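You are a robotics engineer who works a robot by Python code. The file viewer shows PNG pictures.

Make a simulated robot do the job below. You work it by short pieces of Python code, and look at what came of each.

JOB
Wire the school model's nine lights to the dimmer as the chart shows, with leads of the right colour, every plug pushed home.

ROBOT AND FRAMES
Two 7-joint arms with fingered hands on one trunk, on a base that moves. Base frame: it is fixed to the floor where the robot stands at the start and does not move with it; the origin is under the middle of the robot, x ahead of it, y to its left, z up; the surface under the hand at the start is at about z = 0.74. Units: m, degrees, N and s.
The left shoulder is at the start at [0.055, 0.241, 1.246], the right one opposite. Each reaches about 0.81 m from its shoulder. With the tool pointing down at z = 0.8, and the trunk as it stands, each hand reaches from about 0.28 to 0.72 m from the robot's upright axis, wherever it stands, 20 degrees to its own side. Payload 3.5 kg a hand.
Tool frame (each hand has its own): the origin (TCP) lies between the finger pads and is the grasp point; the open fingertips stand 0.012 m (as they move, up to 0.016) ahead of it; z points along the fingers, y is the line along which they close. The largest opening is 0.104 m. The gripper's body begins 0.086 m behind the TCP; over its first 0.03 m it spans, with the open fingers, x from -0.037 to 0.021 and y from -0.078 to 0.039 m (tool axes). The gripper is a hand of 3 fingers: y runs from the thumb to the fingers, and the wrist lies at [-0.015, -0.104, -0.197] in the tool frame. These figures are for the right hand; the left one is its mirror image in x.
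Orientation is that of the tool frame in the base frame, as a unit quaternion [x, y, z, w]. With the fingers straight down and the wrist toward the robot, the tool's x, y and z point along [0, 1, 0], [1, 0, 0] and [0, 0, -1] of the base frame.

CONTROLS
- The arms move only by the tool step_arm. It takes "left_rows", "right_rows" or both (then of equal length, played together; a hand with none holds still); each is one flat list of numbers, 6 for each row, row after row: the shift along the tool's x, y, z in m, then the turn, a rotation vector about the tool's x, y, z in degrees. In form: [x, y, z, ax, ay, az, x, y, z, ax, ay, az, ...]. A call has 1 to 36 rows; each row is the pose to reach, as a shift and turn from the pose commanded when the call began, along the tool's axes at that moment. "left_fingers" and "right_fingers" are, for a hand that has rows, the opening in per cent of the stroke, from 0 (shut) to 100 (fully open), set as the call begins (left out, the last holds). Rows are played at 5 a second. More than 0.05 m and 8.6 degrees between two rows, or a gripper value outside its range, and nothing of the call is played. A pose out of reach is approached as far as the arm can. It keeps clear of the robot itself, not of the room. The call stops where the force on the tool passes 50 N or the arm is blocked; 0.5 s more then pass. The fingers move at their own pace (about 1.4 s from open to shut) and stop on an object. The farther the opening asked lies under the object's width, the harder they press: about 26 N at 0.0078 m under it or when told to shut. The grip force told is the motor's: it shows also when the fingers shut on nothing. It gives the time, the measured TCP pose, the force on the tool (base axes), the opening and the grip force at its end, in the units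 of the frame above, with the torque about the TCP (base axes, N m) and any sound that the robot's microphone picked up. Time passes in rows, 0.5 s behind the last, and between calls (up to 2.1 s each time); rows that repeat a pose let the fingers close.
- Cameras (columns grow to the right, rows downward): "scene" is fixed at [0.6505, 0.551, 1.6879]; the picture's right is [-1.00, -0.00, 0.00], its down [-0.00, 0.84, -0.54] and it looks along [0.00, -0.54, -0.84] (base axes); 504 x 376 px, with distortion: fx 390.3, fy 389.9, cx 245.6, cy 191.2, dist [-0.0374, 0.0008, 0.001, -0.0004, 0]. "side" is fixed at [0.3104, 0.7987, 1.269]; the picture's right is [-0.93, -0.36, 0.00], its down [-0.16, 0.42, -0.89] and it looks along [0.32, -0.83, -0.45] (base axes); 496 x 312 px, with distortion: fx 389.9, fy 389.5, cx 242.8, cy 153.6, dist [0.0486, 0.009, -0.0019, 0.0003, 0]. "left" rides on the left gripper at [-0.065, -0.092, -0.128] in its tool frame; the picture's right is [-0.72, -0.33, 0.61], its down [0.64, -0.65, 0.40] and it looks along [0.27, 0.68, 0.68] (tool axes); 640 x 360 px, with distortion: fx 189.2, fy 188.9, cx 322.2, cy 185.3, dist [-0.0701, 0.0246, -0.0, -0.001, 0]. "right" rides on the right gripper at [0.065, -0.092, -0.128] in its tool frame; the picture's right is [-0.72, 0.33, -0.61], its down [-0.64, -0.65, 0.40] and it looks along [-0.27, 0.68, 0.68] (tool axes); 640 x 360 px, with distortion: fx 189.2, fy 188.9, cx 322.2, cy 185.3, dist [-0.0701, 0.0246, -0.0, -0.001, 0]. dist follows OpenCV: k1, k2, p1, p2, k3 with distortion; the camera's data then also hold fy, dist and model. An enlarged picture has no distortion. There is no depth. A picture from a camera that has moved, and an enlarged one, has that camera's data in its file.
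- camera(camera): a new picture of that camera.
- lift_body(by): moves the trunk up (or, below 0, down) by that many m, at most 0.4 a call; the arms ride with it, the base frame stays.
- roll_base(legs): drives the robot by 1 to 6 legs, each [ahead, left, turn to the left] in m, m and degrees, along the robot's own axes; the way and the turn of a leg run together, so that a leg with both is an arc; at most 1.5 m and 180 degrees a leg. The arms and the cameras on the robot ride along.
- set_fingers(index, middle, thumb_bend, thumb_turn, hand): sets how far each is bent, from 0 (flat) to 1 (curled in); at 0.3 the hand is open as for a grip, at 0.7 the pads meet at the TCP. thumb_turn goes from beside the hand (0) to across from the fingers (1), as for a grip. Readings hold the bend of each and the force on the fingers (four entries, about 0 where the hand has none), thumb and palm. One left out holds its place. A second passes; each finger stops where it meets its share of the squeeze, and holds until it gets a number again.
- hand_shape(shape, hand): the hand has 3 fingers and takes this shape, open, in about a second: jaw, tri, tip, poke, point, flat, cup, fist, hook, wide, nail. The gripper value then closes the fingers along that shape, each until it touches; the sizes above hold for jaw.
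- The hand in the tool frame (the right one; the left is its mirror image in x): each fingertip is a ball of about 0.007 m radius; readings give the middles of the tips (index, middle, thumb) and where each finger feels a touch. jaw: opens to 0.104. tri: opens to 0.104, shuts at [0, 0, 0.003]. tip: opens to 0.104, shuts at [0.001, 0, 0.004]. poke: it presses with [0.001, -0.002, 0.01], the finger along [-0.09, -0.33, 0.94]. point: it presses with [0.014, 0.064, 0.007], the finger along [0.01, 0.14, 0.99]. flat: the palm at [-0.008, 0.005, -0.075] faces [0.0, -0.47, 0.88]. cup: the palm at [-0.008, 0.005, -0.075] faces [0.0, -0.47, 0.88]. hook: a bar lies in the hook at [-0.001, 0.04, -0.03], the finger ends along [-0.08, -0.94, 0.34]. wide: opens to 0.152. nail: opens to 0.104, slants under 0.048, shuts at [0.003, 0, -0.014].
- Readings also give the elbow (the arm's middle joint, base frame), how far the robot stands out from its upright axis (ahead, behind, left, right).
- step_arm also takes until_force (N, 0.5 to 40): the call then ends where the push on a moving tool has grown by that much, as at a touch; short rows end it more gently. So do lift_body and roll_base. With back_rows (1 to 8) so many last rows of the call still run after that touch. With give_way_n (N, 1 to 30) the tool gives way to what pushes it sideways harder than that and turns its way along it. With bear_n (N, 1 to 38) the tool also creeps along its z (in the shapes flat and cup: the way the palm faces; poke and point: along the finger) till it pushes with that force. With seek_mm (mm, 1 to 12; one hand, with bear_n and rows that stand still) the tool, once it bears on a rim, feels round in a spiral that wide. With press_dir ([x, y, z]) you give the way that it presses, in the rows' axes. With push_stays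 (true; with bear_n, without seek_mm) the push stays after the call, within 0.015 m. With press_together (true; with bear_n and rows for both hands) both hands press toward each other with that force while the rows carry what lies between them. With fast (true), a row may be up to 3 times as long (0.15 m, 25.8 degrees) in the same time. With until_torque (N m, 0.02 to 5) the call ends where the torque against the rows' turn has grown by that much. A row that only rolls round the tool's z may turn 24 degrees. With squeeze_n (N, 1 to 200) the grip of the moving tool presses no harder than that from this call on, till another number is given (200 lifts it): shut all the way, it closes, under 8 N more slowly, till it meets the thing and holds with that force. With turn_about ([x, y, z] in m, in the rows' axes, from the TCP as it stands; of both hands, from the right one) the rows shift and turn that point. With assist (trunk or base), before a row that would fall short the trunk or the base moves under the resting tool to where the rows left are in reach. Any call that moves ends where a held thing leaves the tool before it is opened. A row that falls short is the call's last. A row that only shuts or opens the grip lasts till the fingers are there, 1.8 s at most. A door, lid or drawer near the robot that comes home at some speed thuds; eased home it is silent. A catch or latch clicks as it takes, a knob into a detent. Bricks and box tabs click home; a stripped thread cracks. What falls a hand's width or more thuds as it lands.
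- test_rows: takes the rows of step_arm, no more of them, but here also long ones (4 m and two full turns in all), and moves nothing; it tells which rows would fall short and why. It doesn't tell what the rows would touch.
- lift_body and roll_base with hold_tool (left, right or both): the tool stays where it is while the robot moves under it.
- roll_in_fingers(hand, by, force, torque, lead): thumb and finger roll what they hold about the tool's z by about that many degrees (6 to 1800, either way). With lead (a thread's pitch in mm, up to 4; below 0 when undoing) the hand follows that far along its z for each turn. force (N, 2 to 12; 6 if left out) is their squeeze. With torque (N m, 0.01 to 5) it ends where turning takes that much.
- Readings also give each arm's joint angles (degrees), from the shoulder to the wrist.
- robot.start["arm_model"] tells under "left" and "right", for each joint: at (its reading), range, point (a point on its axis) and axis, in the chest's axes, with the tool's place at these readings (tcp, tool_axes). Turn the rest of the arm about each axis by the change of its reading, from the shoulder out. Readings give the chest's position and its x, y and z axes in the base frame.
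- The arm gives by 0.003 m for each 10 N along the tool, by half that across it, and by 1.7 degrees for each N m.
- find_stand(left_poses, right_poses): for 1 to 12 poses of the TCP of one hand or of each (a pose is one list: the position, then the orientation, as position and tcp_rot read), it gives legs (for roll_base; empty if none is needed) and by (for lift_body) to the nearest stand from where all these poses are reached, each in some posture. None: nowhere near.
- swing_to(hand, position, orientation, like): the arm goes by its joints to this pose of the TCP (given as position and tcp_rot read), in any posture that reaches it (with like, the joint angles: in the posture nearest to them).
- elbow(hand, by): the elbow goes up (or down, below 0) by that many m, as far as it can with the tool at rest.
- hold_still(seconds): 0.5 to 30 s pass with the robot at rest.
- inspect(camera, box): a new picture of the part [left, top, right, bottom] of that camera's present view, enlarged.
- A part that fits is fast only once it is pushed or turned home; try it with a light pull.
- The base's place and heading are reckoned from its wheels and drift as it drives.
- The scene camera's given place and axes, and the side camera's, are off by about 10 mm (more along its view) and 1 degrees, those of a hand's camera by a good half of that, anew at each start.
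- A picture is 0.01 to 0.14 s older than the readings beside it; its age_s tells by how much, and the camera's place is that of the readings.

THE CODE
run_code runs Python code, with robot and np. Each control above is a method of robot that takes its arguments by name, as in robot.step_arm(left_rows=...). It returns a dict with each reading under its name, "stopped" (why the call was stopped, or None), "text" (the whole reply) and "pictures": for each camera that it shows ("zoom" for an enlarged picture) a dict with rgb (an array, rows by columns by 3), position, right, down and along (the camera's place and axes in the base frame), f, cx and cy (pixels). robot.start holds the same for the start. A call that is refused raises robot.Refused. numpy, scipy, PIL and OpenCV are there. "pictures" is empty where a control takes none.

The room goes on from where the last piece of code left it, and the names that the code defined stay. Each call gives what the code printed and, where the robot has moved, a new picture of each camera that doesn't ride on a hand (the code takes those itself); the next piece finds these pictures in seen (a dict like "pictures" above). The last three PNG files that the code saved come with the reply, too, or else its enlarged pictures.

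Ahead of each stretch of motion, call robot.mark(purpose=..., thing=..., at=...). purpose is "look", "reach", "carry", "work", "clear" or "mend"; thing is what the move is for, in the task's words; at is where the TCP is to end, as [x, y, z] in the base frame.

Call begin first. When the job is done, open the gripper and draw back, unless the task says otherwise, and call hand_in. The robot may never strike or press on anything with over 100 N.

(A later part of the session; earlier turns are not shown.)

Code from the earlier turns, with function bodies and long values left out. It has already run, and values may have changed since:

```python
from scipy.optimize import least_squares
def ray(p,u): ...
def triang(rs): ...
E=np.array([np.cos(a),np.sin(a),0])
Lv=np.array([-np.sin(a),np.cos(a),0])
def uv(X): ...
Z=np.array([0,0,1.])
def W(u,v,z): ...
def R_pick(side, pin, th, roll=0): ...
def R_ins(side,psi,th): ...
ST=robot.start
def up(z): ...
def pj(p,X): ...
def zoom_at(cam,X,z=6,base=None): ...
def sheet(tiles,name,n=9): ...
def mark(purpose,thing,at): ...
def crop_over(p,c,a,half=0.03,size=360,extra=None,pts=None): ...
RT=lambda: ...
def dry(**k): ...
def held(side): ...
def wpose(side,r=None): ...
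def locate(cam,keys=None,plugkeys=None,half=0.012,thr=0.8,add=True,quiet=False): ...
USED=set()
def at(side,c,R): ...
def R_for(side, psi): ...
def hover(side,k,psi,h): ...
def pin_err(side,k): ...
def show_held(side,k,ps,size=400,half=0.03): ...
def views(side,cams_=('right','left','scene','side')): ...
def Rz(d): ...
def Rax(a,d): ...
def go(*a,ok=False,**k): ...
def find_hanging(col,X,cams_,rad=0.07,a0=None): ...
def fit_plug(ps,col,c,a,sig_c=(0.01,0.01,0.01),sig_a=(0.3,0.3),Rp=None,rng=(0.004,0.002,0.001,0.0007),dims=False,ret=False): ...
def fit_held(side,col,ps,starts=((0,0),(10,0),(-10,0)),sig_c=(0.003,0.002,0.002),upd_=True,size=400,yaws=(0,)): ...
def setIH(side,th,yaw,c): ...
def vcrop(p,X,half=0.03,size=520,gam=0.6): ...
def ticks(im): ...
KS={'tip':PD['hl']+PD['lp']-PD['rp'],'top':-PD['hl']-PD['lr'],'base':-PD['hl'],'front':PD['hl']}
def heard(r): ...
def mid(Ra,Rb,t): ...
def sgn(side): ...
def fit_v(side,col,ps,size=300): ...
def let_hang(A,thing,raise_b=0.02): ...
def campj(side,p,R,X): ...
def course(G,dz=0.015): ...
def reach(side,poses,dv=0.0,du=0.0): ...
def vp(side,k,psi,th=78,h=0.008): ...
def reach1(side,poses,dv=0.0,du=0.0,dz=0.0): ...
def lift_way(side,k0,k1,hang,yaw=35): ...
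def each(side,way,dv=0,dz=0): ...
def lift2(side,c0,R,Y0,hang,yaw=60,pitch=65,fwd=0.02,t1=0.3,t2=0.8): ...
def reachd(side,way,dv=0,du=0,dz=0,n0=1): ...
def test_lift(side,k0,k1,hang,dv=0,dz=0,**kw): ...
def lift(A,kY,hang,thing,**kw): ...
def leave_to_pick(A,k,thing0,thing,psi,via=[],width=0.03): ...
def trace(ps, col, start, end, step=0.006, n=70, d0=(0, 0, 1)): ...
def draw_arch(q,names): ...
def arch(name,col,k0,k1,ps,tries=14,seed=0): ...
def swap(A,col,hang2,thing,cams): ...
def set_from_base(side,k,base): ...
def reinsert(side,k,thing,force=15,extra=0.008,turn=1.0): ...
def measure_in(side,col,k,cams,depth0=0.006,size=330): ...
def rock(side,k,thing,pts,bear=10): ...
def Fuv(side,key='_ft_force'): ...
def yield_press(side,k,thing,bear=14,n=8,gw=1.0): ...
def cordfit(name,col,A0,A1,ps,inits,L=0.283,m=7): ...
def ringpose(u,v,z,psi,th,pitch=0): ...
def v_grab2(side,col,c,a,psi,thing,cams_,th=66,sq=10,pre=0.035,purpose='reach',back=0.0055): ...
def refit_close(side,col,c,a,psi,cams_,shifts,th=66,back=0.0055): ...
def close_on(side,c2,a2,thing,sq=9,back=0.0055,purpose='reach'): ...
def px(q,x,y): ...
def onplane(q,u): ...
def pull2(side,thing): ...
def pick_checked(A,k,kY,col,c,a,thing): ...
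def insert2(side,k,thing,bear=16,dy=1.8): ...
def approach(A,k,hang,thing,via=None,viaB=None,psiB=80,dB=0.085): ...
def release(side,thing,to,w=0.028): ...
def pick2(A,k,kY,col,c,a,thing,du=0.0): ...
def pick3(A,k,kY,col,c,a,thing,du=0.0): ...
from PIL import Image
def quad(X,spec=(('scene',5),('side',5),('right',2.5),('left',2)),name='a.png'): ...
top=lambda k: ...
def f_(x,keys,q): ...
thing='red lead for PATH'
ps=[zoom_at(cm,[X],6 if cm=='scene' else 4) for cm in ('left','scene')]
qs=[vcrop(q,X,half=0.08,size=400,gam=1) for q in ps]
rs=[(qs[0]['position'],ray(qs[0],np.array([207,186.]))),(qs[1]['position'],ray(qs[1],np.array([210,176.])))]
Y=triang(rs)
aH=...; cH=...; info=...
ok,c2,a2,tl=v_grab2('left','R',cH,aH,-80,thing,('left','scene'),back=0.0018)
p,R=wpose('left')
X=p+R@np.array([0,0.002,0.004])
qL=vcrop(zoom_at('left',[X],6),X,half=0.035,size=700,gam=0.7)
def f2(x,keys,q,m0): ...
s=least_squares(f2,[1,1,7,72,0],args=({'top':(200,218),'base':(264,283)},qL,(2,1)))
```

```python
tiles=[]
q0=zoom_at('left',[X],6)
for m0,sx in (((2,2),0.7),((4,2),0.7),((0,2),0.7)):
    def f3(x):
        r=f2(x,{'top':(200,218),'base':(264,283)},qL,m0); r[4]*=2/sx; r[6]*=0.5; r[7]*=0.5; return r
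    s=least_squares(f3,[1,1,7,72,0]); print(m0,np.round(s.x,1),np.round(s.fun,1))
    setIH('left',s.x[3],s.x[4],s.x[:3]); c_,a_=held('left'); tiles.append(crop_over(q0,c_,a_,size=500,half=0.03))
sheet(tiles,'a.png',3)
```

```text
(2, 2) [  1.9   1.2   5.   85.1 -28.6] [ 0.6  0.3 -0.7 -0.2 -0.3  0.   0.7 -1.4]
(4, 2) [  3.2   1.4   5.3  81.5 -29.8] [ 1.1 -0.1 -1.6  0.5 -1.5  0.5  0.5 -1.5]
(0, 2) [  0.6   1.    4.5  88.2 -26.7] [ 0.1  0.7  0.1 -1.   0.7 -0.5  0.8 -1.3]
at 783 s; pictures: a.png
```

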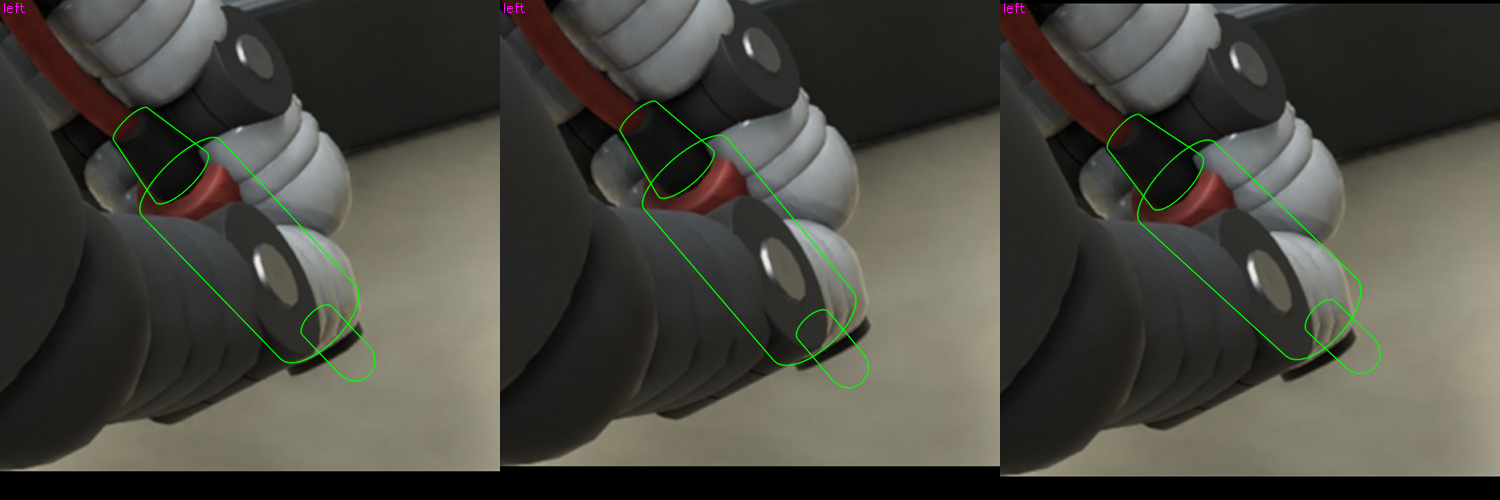

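```python
setIH('left',78,-12,[1.6,2,4])
def seesaw2(A,hang,seps=(0.14,0.175,0.14)):
    B='right' if A=='left' else 'left'; s=sgn(A)
    pa,Ra=wpose(A); pb,Rb=wpose(B); ca,cb=uv(held(A)[0]),uv(held(B)[0])
    RbH=Rz(s*15)@Rax(Lv,-62)@R_pick(B,-s*Lv,0); RaL=R_ins(A,-s*70,52)
    eb=np.array([hang[0]+0.055,hang[1]-s*0.05,hang[2]+0.255]); ea=np.array([hang[0],hang[1]+s*0.012,hang[2]+0.025])
    wa=[];wb=[]
    for t,sep in zip((0.25,0.55,0.8,1),tuple(seps)+(None,)):
        a=ca+t*(ea-ca); b=cb+t*(eb-cb)
        if sep: m=(a[1]+b[1])/2; a[1]=m+s*sep/2; b[1]=m-s*sep/2
        wa.append(at(A,W(*a),mid(Ra,RaL,t))); wb.append(at(B,W(*b),mid(Rb,RbH,t)))
        print('  d %.3f'%np.linalg.norm(a-b),end='')
    print(); return {A:wa,B:wb}
hang2=[-0.11,-0.13,0.80]
for seps in ((0.14,0.175,0.14),(0.15,0.19,0.15),(0.16,0.2,0.155)):
    SW=seesaw2('right',hang2,seps); t=dry(dp=0.022,da=6,**SW); print(seps,t)
    if 'every row' in t: break
```

```text
d 0.222  d 0.176  d 0.190  d 0.244
(0.14, 0.175, 0.14) 15 rows: every row is in reach
at 783 s; pictures: scene, side
```

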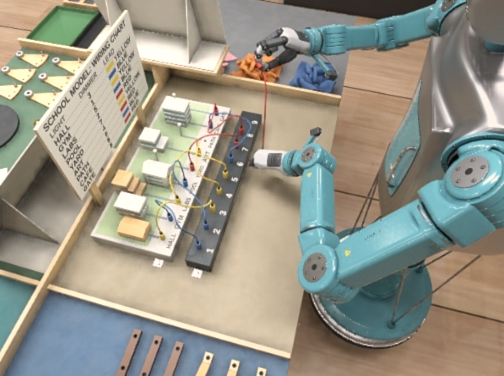

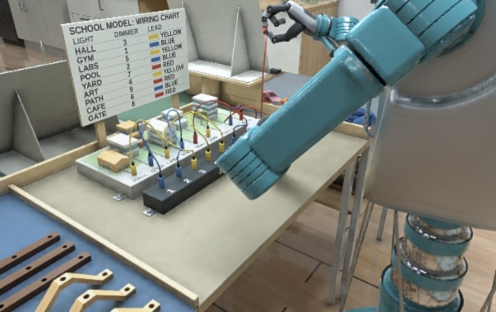

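```python
mark('carry',thing,SW['right'][-1][0])
r=go(dp=0.022,da=6,right=SW['right'][:2],left=SW['left'][:2])
print(ST['left_fingertips'],ST['left_finger forces'],ST['left_width'],ST['right_finger forces'])
locate('left',quiet=True); locate('right',quiet=True)
P=views('left')
tl=fit_held('left','R',[P['left'],P['right'],P['scene']],starts=((0,0),(7,0),(-7,0)),yaws=(0,7,-9),sig_c=(0.003,0.002,0.003),size=450)
sheet(tl,'a.png',3)
```

```text
t=785.3
 left pinch uvz=[-0.0764 -0.0137  0.9372] F=[ 0.5 -0.1 -0.3] w=0.0025 g=7.1
 right pinch uvz=[-0.0908 -0.1905  0.9503] F=[ 0.1 -0.2  0.7] w=0.0063 g=5.4
  >> left_touch: [[-0.0049, 0.0014, 0.0029], [0.006, 0.0069, 0.005], [-0.0004, -0.0031, 0.0027]]
  >> right_touch: [[0.0028, 0.0038, -0.0113], -, [0.0022, -0.0075, -0.0102]]
[[-0.0081, 0.0021, 0.0024], [0.0087, 0.0105, 0.0053], [-0.001, -0.0087, 0.0028]] [2.2, 5.7, 0.1, 0.0, 5.7, 0.0] 0.0025 [3.8, 0.0, 0.0, 0.0, 4.1, 0.1]
left in hand c [0.9 3.7 3.8] theta,yaw [84.8 -8.5] pinch from front 12.8 [4, 35, 44] 0.54 [0.2  0.16 0.18 1.13 1.35] | tilt u,v [ 28.6 -11.8]
at 785 s; pictures: scene, side, a.png
```

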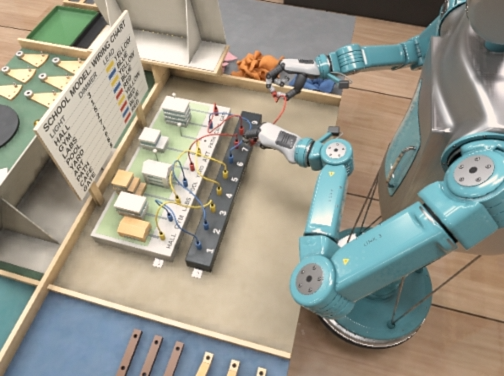

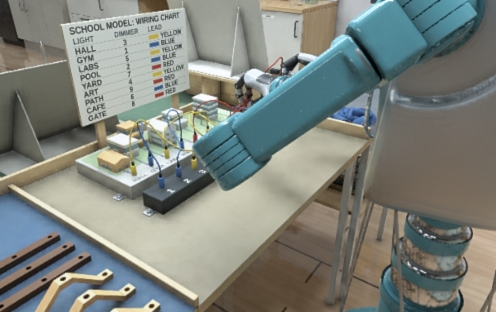

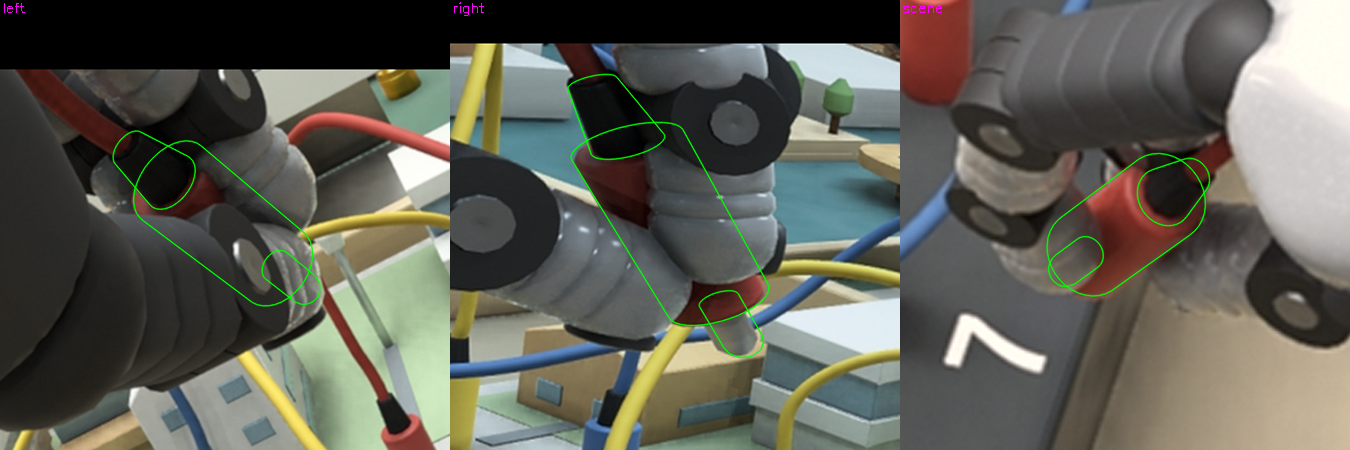

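```python
r=go(dp=0.02,da=6,right=SW['right'][2:],left=SW['left'][2:])
print(ST['left_fingertips'],ST['left_finger forces'],ST['left_width'],ST['right_finger forces'])
let_hang('right',thing,raise_b=0.02)
locate('right')
cH,aH,tl=find_hanging('R',W(hang2[0],hang2[1]+0.02,hang2[2]+0.005),('right','scene','side'),rad=0.045)
sheet(tl,'a.png',3)
```

```text
t=787.2
 left pinch uvz=[-0.0576 -0.0816  1.054 ] F=[ 0.  -0.1  0.2] w=0.0025 g=7.8
 right pinch uvz=[-0.1114 -0.1438  0.8287] F=[-0.  -0.7 -0.8] w=0.0063 g=5.3
  >> left_touch: [[-0.0051, 0.001, 0.0045], [0.006, 0.0072, 0.0044], [0.0005, -0.0037, 0.0026]]
  >> right_touch: [[0.002, 0.0034, -0.0097], -, [0.0019, -0.0072, -0.0088]]
[[-0.0081, 0.0021, 0.0024], [0.0087, 0.0105, 0.0053], [-0.0001, -0.0102, 0.0031]] [2.2, 5.7, 0.0, 0.0, 5.6, 0.0] 0.0025 [3.8, 0.0, 0.0, 0.0, 3.8, 0.0]
t=790.6
 left pinch uvz=[-0.0578 -0.0817  1.0735] F=[-0.2  0.7 -0.3] w=0.0025 g=7.0
 right pinch uvz=[-0.1249 -0.1839  0.8127] F=[-0.1 -0.2  1.1] w=0.0975 g=0.1
  >> left_touch: [[-0.0055, 0.0014, 0.0054], [0.0055, 0.0073, 0.0057], [0.0, -0.0045, 0.0032]]
right located by M7 | res 0.10 tcp shift [1.  0.4 1.5] turn [-0.01 -0.08  0.01]
plug at [-0.107  -0.0823  0.8143] axis [ 0.33  0.18 -0.93] [7, 2, 0] 0.24 [ 0.81  0.42  2.35 16.06 18.04]
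at 796 s; pictures: scene, side, a.png
```

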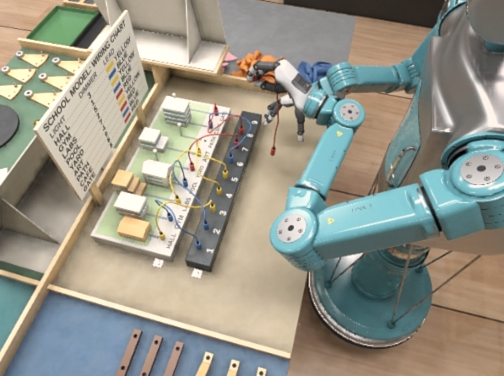

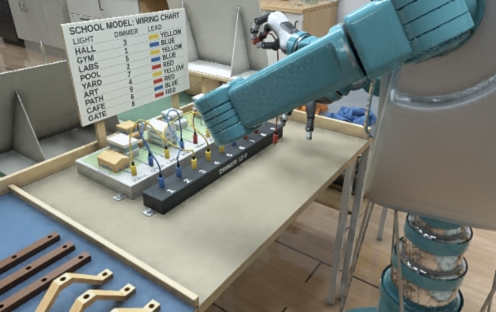

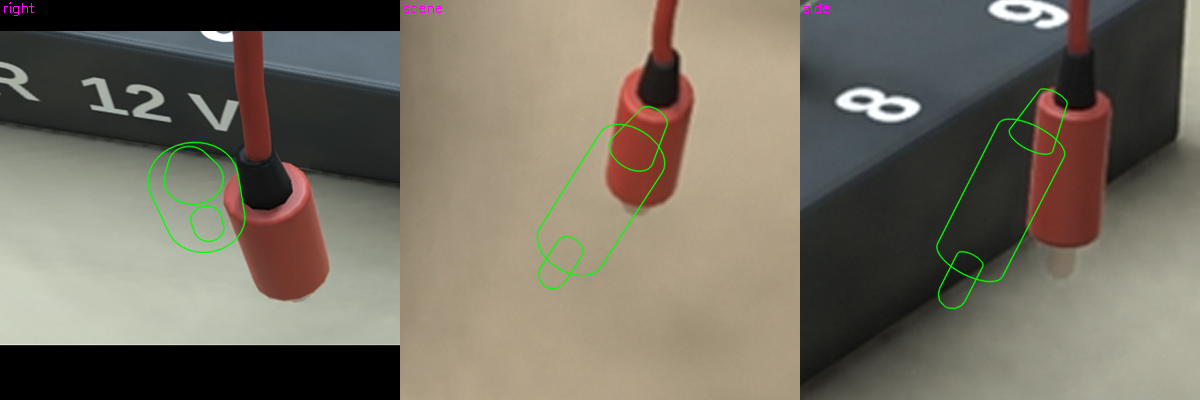

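```python
cH,aH,tl=find_hanging('R',W(-0.116,-0.095,0.815),('right','scene','side'),rad=0.03)
sheet(tl,'a.png',3)
```

```text
plug at [-0.1122 -0.0969  0.8167] axis [ 0.07 -0.04 -1.  ] [68, 83, 96] 0.74 [0.06 0.07 0.15 0.52 0.45]
at 796 s; pictures: a.png
```

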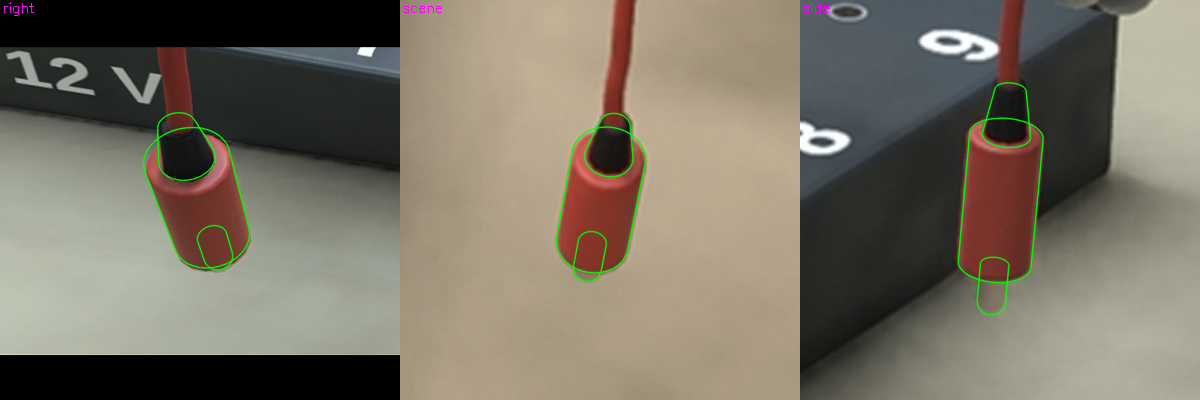

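```python
ok,c2,a2,tl=v_grab2('right','R',cH,aH,80,thing,('right','scene','side'),back=0.003)
print(ok)
if ok:
    ps=[zoom_at(cm,[held('right')[0]],6) for cm in ('right','scene','side')]
    tl+=fit_v('right','R',ps)
print(ST['left_fingertips'],ST['left_finger forces'],ST['left_width'])
sheet(tl,'a.png',3)
```

```text
in tool [-2.2  1.8  5.1] [66.   0.1] [71, 83, 97] 0.73 off [-1.2 -1.   1.8]
[[0.0093, 0.0079, 0.0044], [-0.0076, 0.0079, 0.0044], [0.0, -0.0118, 0.0027]] [3.7, 4.7, 0.0, 0.1, 7.2, 0.1] 0.0049
True
right in hand [-0.9  0.6  5.9] [71.7 -3.7] [38, 54, 73] 0.81 [0.16 0.14 0.13 0.99 0.54]
[[-0.0076, 0.0006, 0.0027], [0.0087, 0.0105, 0.0053], [-0.0016, -0.009, 0.0016]] [4.3, 7.2, 0.0, 0.0, 5.7, 0.0] 0.0025
at 799 s; pictures: scene, side, a.png
```

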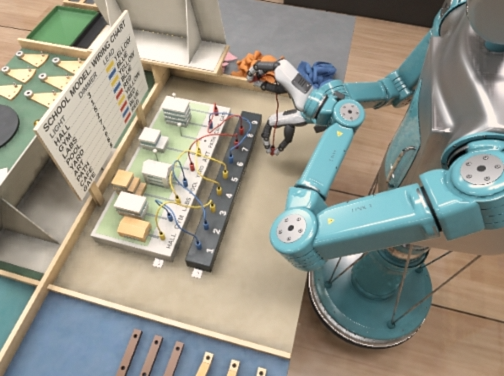

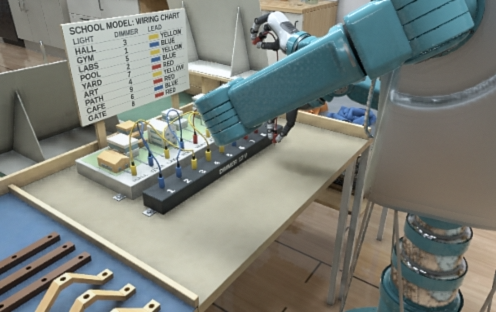

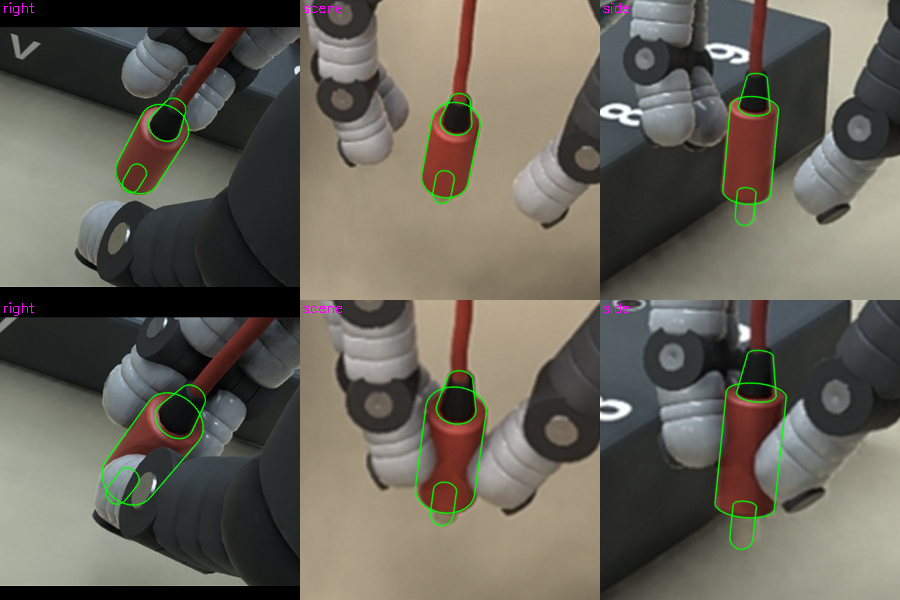

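```python
setIH('left',84,-8,[0.9,3.7,4.0]); setIH('right',77,-4,[-0.9,1.5,5.9])
Rl=R_for('left',-90); Rr=R_ins('right',88,70); Rr0=wpose('right')[1]; Rl0=wpose('left')[1]
LP=[(-0.02,-0.065,1.04),(0.06,-0.085,0.99),(0.110,-0.106,0.93),(0.118,-0.110,0.872)]
RP=[(-0.10,-0.18,0.868),(-0.065,-0.238,0.90),(-0.045,-0.25,0.905),(-0.04,-0.25,0.895)]
print([round(float(np.linalg.norm(np.subtract(a,b))),3) for a,b in zip(RP,LP)])
wr=[at('right',W(*x),mid(Rr0,Rr,t)) for x,t in zip(RP,(0.4,0.8,1,1))]
wl=[at('left',W(*x),mid(Rl0,Rl,t)) for x,t in zip(LP,(0.35,0.75,1,1))]
t=dry(left=wl,right=wr,dp=0.022,da=6); print(t)
hv=hover('left','M7',-90,0.0)
print(dry(left=wl+[hv,(hv[0]-up(0.012),hv[1])],right=wr+[wr[-1]]*2,dp=0.03,da=8))
```

```text
[0.222, 0.217, 0.213, 0.212]
16 rows: every row is in reach
14 rows: every row is in reach
at 799 s; pictures: scene, side
```

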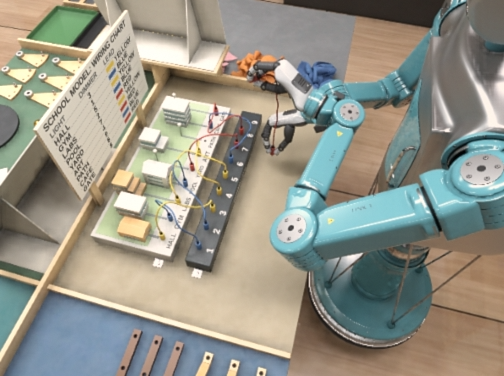

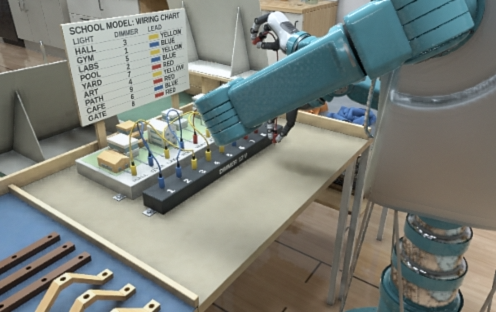

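```python
thing='red lead to PATH socket'
mark('carry',thing,hover('left','M7',-90,0.009)[0])
go(left=wl,right=wr,dp=0.022,da=6)
print(ST['left_fingertips'],ST['left_finger forces'],ST['left_width'])
locate('right'); locate('left')
P=views('left')
tl=fit_held('left','R',[P['left'],P['right'],P['scene'],P['side']],starts=((0,0),(5,0),(-5,0)),yaws=(0,-5,5),sig_c=(0.002,0.0015,0.0015))
sheet(tl,'a.png',4)
zs=quad(W(0.07,-0.12,0.86),spec=(('scene',4),('side',4),('right',1.5),('left',1.5)),name='b.png')
```

```text
t=803.1
 left pinch uvz=[ 0.1152 -0.111   0.8729] F=[0.4 0.4 0.6] w=0.0010 g=6.8
 right pinch uvz=[-0.0423 -0.25    0.8966] F=[ 0.6 -0.6  0.4] w=0.0042 g=7.4
  >> left_touch: [[-0.0056, 0.0024, 0.005], [0.0048, 0.0076, 0.0049], [-0.0001, -0.0031, 0.0035]]
  >> right_touch: [[0.0049, 0.0049, 0.0029], [-0.0054, 0.0042, 0.0048], [0.0, -0.0071, 0.0023]]
[[-0.0076, 0.0006, 0.0027], [0.0087, 0.0117, 0.0058], [-0.0011, -0.0089, 0.0025]] [6.3, 9.5, 0.0, 0.0, 6.3, 0.0] 0.001
right located by M7 | res 0.01 tcp shift [0.1 0.  0.1] turn [ 0.   -0.01 -0.  ]
left located by D9 | res 0.02 tcp shift [ 1.1 -0.1  0.1] turn [-0.01 -0.03  0.01]
left in hand c [1.  4.4 4.1] theta,yaw [88.3 -9. ] pinch from front 12.8 [3, 0, 61, 74] 0.71 [0.18 0.15 0.22 0.87 1.1 ] | tilt u,v [-0.9 -4.2]
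at 803 s; pictures: scene, side, a.png, b.png
```

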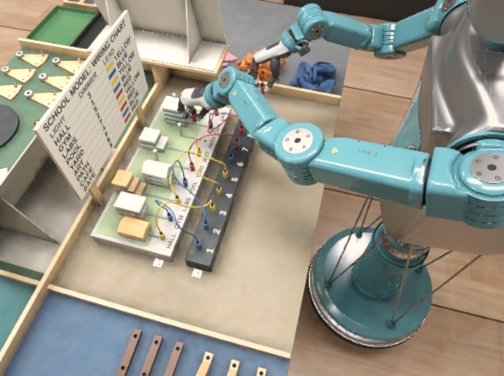

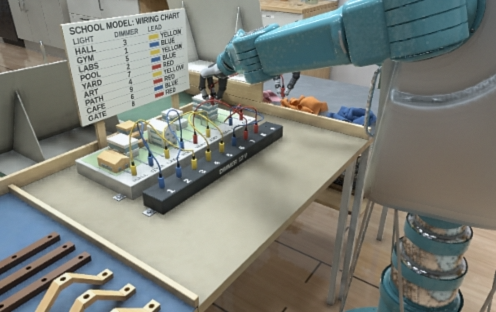

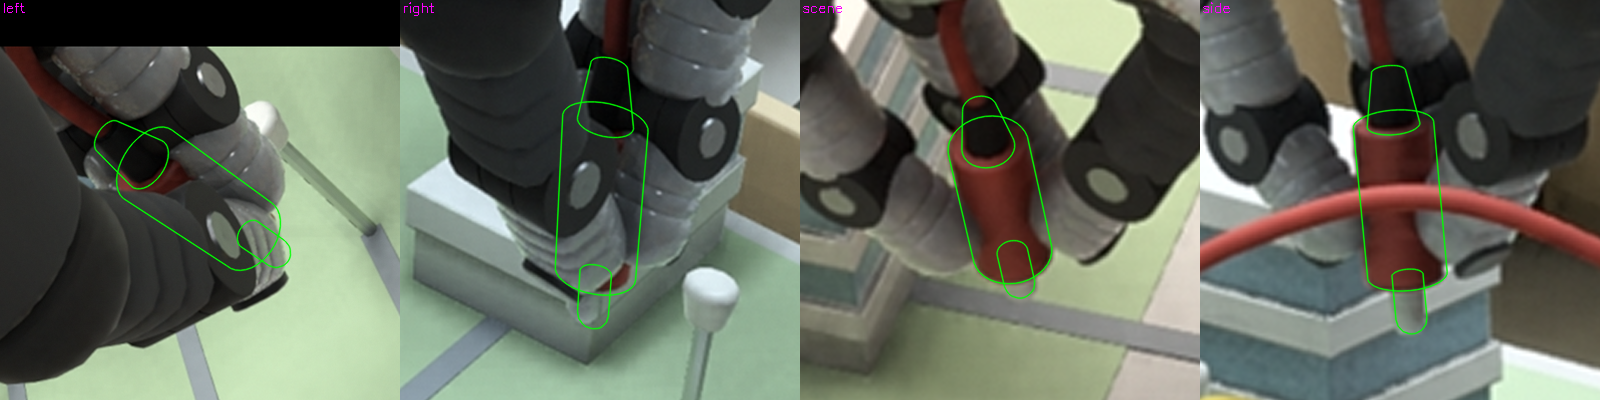

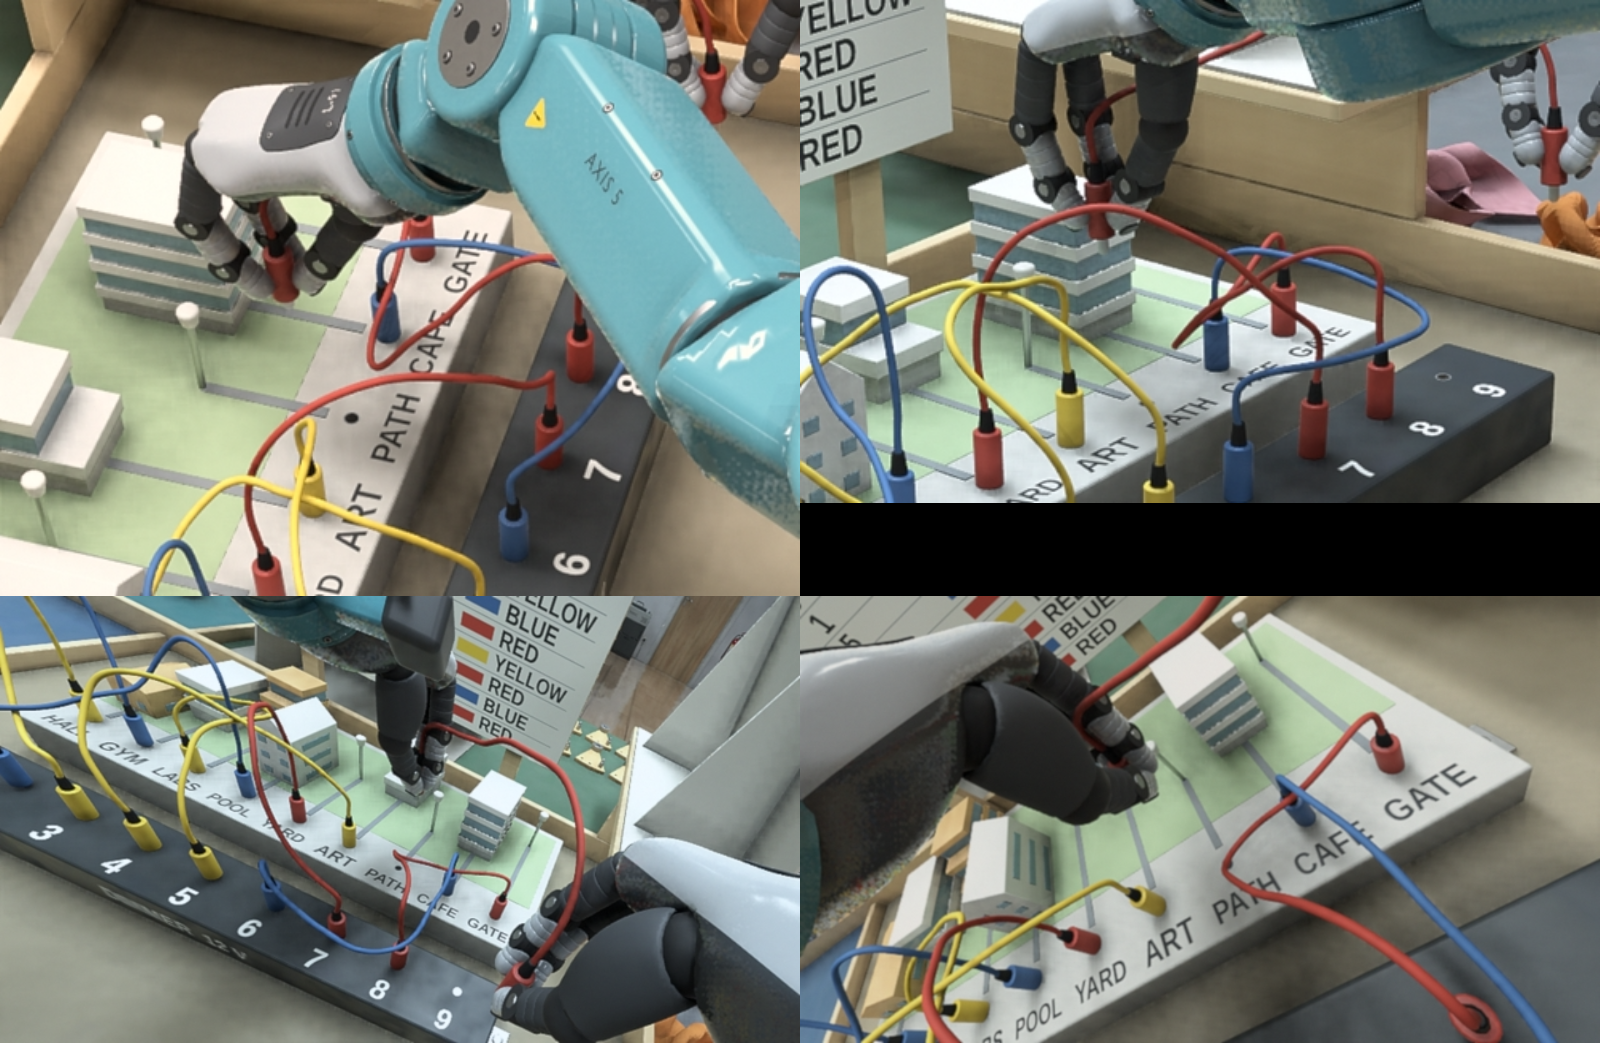

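```python
hv=hover('left','M7',-90,0.009)
wl=[at('left',W(*x),hv[1]) for x in [(0.118,-0.111,0.842),(0.111,-0.112,0.821)]]+[hv]
t=dry(left=wl,dp=0.01,da=5); print(t)
r=go(left=wl,dp=0.008,da=5,until_force=2.5); print(heard(r))
locate('right'); locate('left')
P=views('left')
tl=fit_held('left','R',[P['left'],P['right'],P['scene'],P['side']],starts=((0,0),(5,0),(-5,0)),yaws=(0,-5,5),sig_c=(0.0015,0.001,0.001))
pin_err('left','M7')
sheet(show_held('left','M7',[P[c] for c in ('left','right','scene','side')]),'a.png',4)
zs=quad(W(0.07,-0.11,0.83),spec=(('scene',5),('side',5),('right',2.2),('left',1.8)),name='b.png')
```

```text
8 rows: every row is in reach
t=806.3
 left pinch uvz=[ 0.0923 -0.1123  0.8115] F=[ 0.1 -0.3  0. ] w=0.0010 g=6.8
 right pinch uvz=[-0.0421 -0.25    0.8967] F=[-0.6  0.4  0.1] w=0.0042 g=8.5
  >> left_touch: [[-0.0048, 0.0029, 0.0074], [0.0049, 0.0077, 0.0045], [0.0001, -0.0027, 0.003]]
  >> right_touch: [[0.005, 0.0044, 0.0032], [-0.0053, 0.0049, 0.0059], [0.0, -0.0063, 0.0029]]
[]
right locate: nothing seen
left located by D9 | res 0.02 tcp shift [-0.6 -1.   0.2] turn [-0.02  0.01 -0.01]
left in hand c [1.5 4.5 3.7] theta,yaw [88.1 -9.2] pinch from front 12.4 [0, 0, 56, 79] 0.73 [0.25 0.17 0.28 0.87 1.22] | tilt u,v [-0.2  0.3]
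left M7 pin tip - socket (u,v,z) mm [-0.8  0.2  9.8] tilt [-0.2  0.3]
at 806 s; pictures: scene, side, a.png, b.png
```

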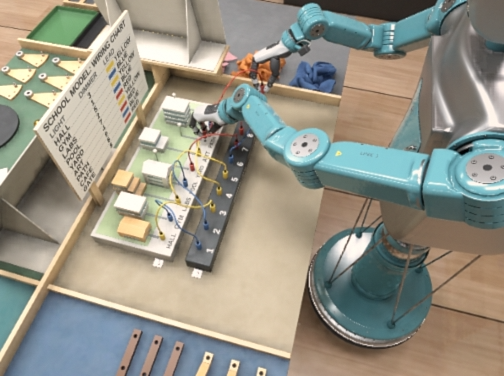

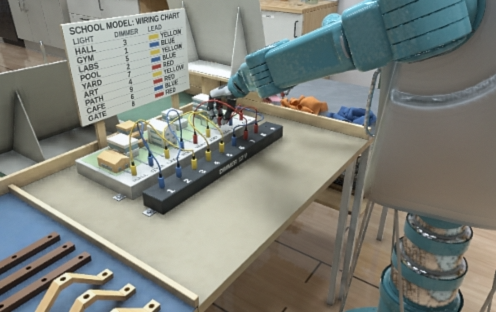

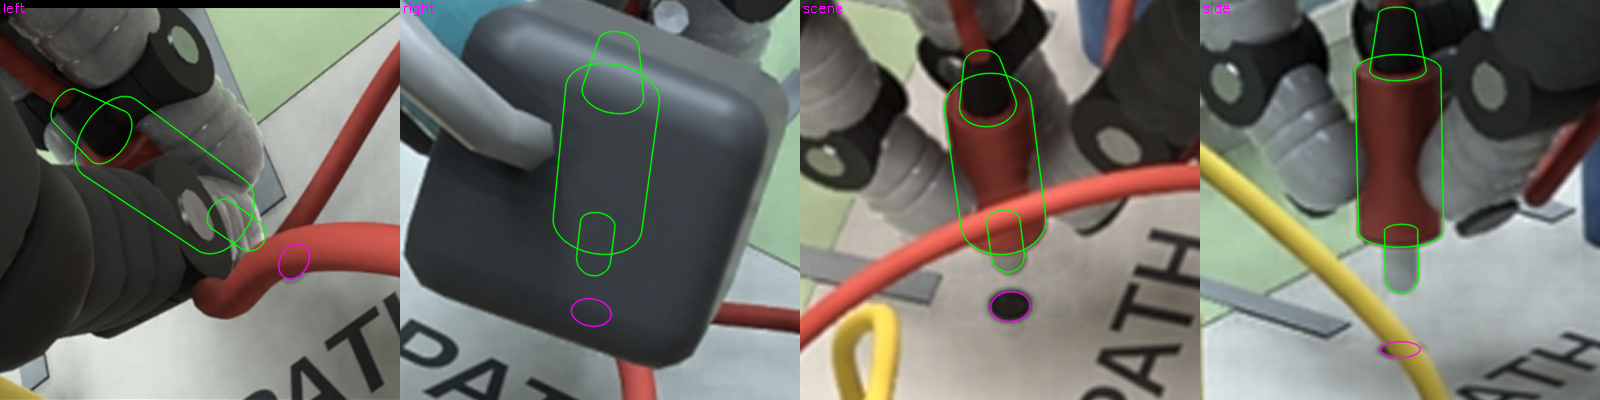

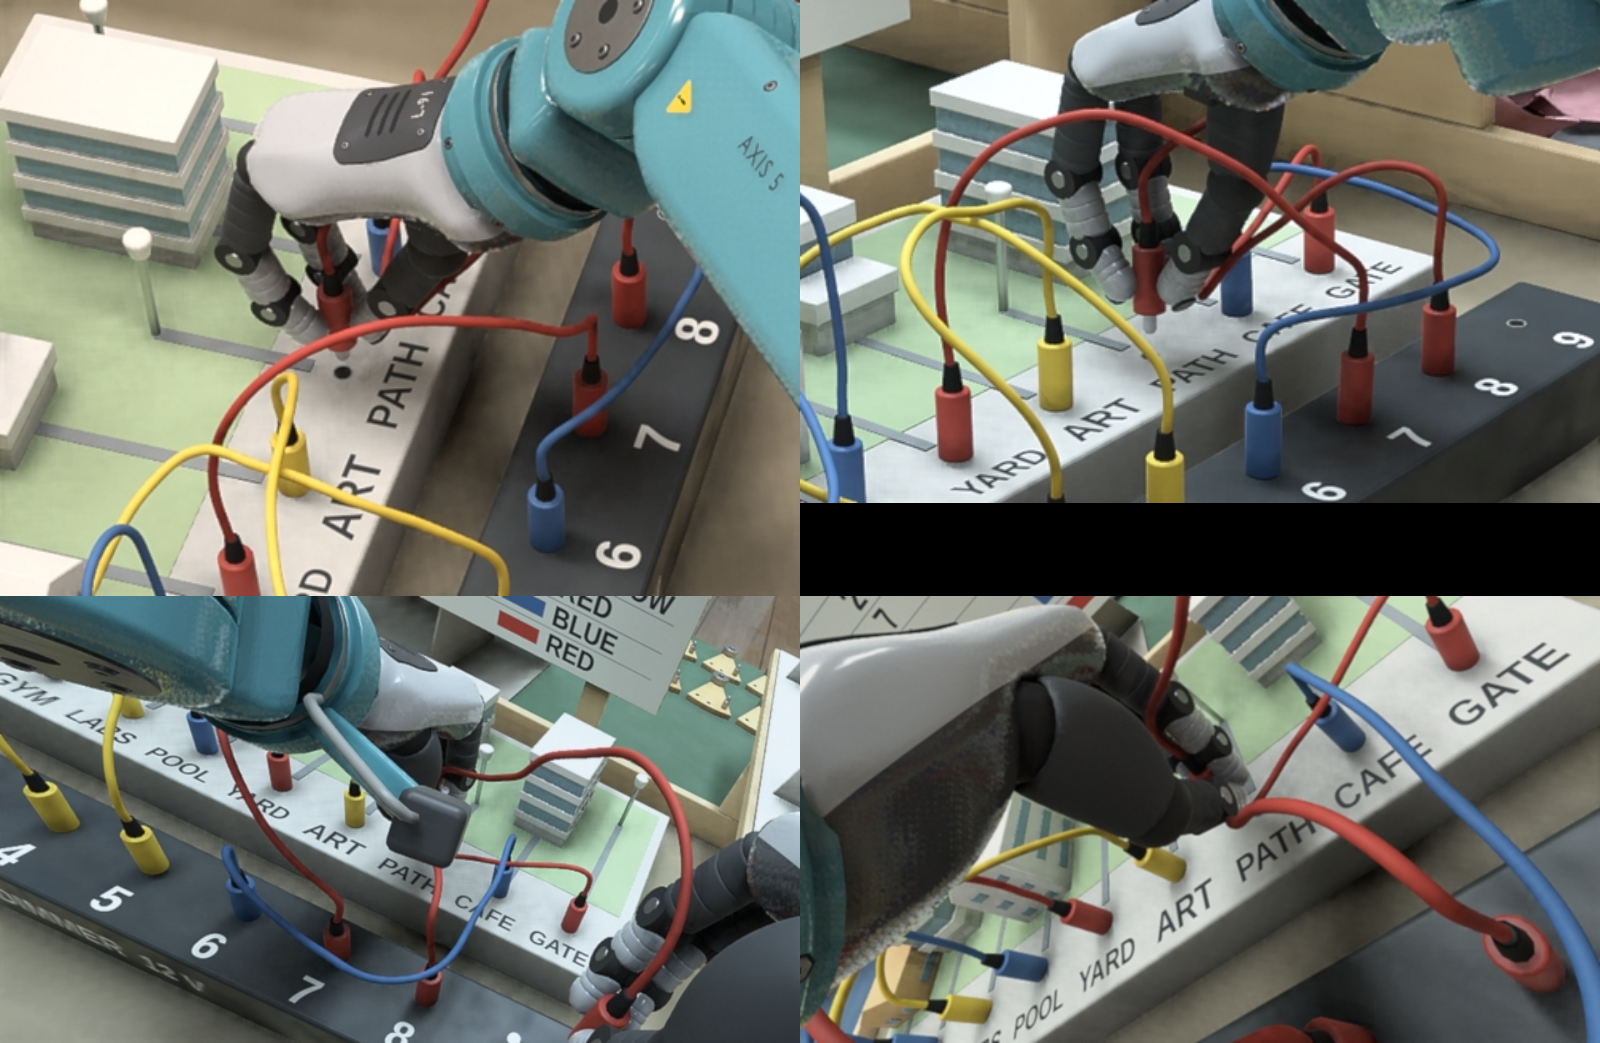

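```python
thing='red lead into PATH socket'
ok=insert2('left','M7',thing,bear=15)
print(ok,ST['left_touch'])
c,a,tl=measure_in('left','R','M7',('scene','side','left'),0.010 if ok else 0.006)
sheet(tl,'a.png',3)
```

```text
M7 depth by reading 4.2 mm F [ 1.6 -1.2 -1.2] [3.8, 7.8, 0.0, 0.0, 8.3, 0.0] [] stopped in row 7 (left hand): the force on the tool changed 
M7 sank 9.4 F [-0.9  0.8 14.6] [6.5, 13.3, 0.1, 0.0, 12.0, 0.0] ['heard: snap'] None
pull [ 2.5 -1.2 -3.4] []
True [[-0.0049, 0.0038, 0.0095], [0.0049, 0.0082, 0.0048], [-0.0007, -0.0024, 0.0028]]
M7 centre [-0.1 -0.4 12.5] axis [ 0.012 -0.029 -0.999] [50, 63, 3] 0.91 [0.19 0.23 0.26 0.96 1.2 ]
left M7 pin tip - socket (u,v,z) mm [  0.1  -0.  -10.4] tilt [ 0.4 -0. ]
[0.9 5.6 4.3] [88.1 -8.6]
tips [array([-4.2, -8.7, 14.3]), array([ 5.1,  7.4, 11.5]), array([-14.3,  -2.5,  11.9])]
at 811 s; pictures: scene, side, a.png
```

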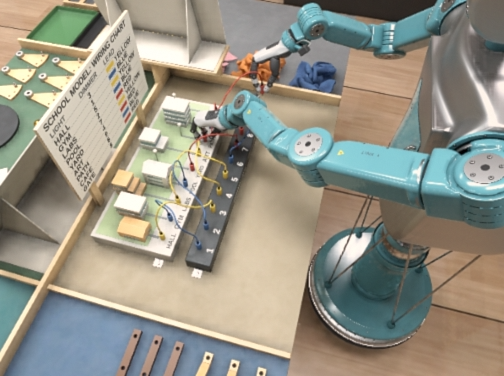

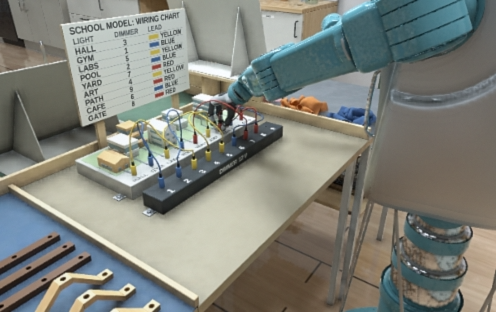

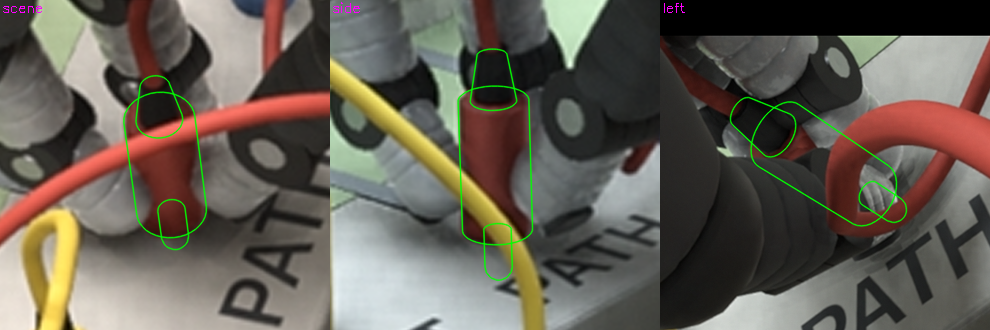

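```python
USED.add('M7')
p,R=wpose('left'); out=p+up(0.125)+0.012*Lv+0.004*E
release('left','red lead in PATH socket',out,w=0.025)
r=go(left=[(p+up(0.028)+0.008*Lv+0.003*E,R),(p+up(0.07)+0.013*Lv+0.006*E,R),(out,R)],dp=0.012,until_force=2.5)
print(r['stopped'],heard(r))
zs=quad(W(0.06,-0.14,0.86),spec=(('scene',4),('side',4),('right',1.5),('left',1.3)),name='a.png')
```

```text
t=817.2
 left pinch uvz=[ 0.0951 -0.1012  0.9174] F=[-0.3  1.2 -0.1] w=0.0247 g=0.0
 right pinch uvz=[-0.0421 -0.25    0.8967] F=[-1.  -1.3 -0.6] w=0.0042 g=8.1
  >> right_touch: [[0.0052, 0.005, 0.002], [-0.0055, 0.0054, 0.0059], [0.0004, -0.0061, 0.0032]]
None []
at 817 s; pictures: scene, side, a.png
```

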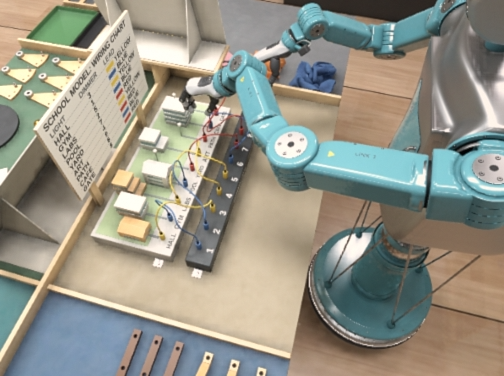

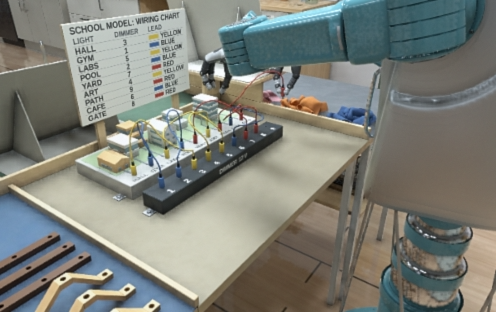

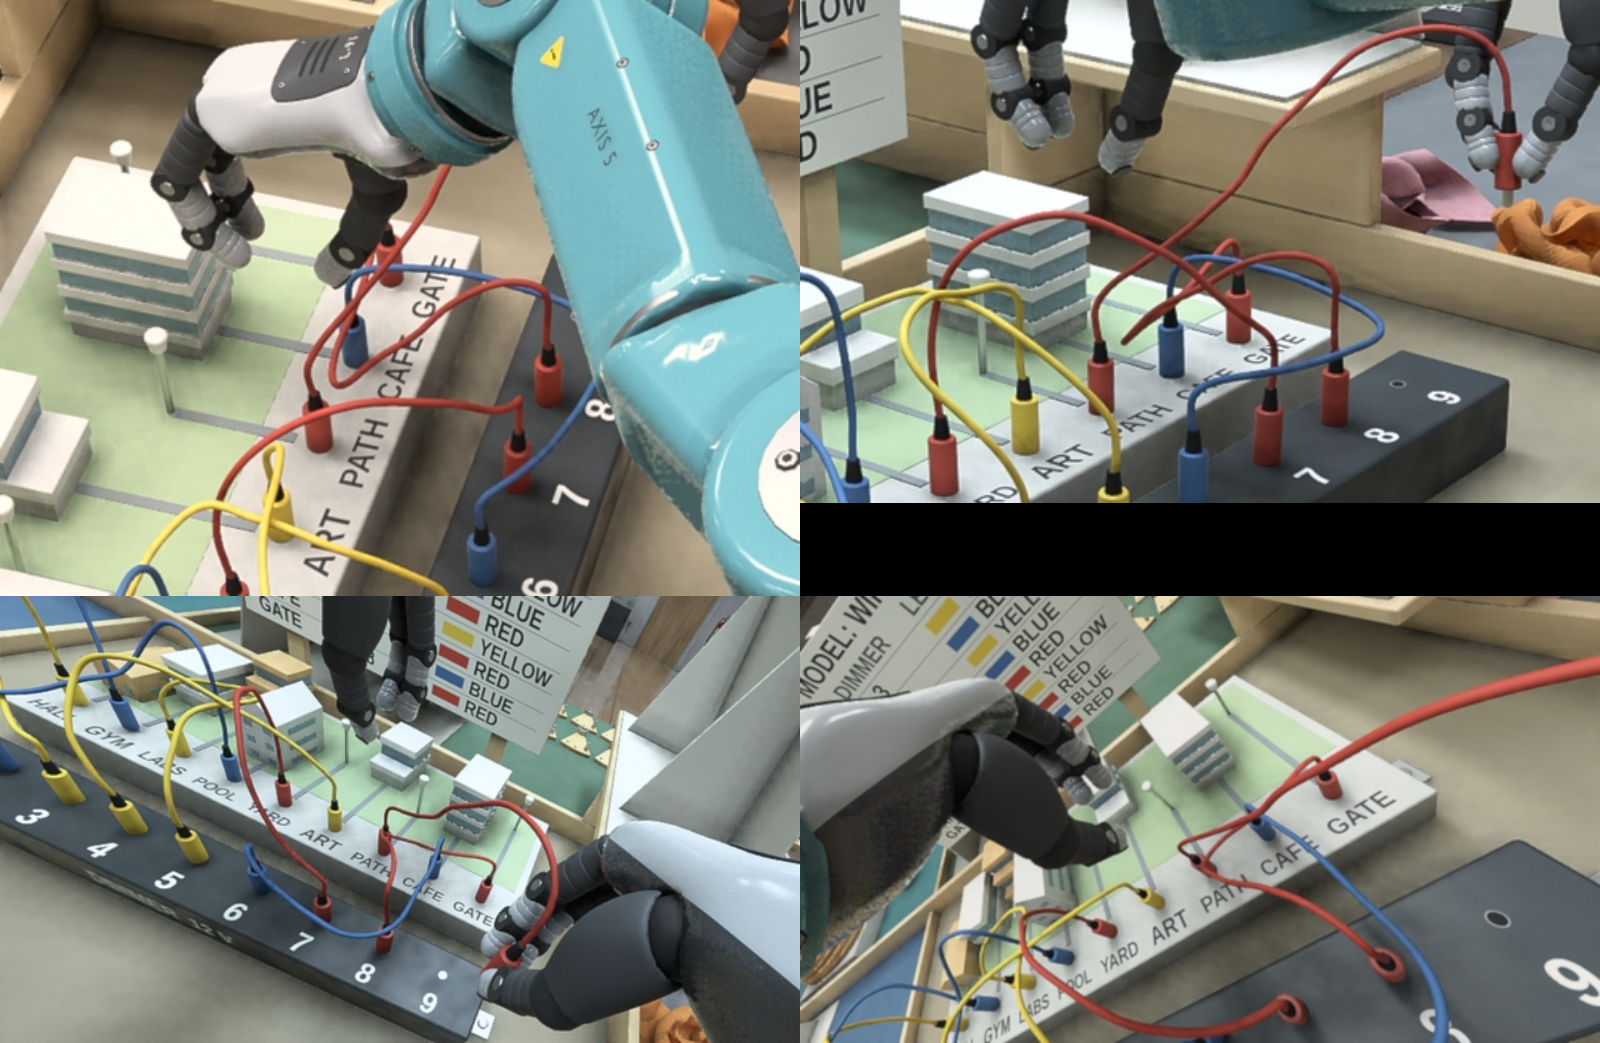

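```python
setIH('right',78,-4,[-0.9,1.2,6.0])
hv=hover('right','D9',86,0.009); Rr0=wpose('right')[1]; Rl0=wpose('left')[1]; Rv=R_ins('left',-80,68)
wr=[at('right',W(-0.035,-0.248,0.89),mid(Rr0,hv[1],0.2)),at('right',W(-0.012,-0.234,0.852),mid(Rr0,hv[1],0.8)),hv]
wl=[(W(0.06,-0.085,0.965),mid(Rl0,Rv,0.2)),(W(-0.04,-0.045,0.968),mid(Rl0,Rv,0.65)),(W(-0.11,-0.03,0.91),Rv)]
t=dry(left=wl,right=wr,dp=0.022,da=6); print(t)
if 'every row' in t:
    thing='red lead to dimmer socket 9'
    mark('carry',thing,hv[0])
    go(left=wl,right=wr,dp=0.02,da=6)
    locate('right'); locate('left')
    P=views('right')
    tl=fit_held('right','R',[P['right'],P['left'],P['scene'],P['side']],starts=((0,0),(5,0),(-5,0)),yaws=(0,-5,4),sig_c=(0.002,0.0015,0.0015))
    pin_err('right','D9')
    sheet(show_held('right','D9',[P[c] for c in ('right','left','scene','side')]),'a.png',4)
    zs=quad(W(0.03,-0.19,0.84),spec=(('scene',5),('left',2.2)),name='b.png')
```

```text
12 rows: every row is in reach
t=820.2
 left pinch uvz=[-0.1103 -0.0309  0.9073] F=[-0.2 -0.1  0. ] w=0.0247 g=0.0
 right pinch uvz=[-0.0012 -0.2232  0.8141] F=[-0.3  0.2  0. ] w=0.0041 g=8.5
  >> right_touch: [[0.0047, 0.0052, 0.0034], [-0.0045, 0.0046, 0.0064], [-0.0006, -0.0056, 0.0029]]
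right locate: nothing seen
left locate: nothing seen
right in hand c [-0.6  1.4  5.7] theta,yaw [80.6 -8. ] pinch from front 14.9 [22, 38, 54, 34] 0.79 [0.21 0.15 0.13 1.   0.81] | tilt u,v [-3.8  3. ]
right D9 pin tip - socket (u,v,z) mm [-1.1  1.6  9.7] tilt [-3.8  3. ]
at 820 s; pictures: scene, side, a.png, b.png
```

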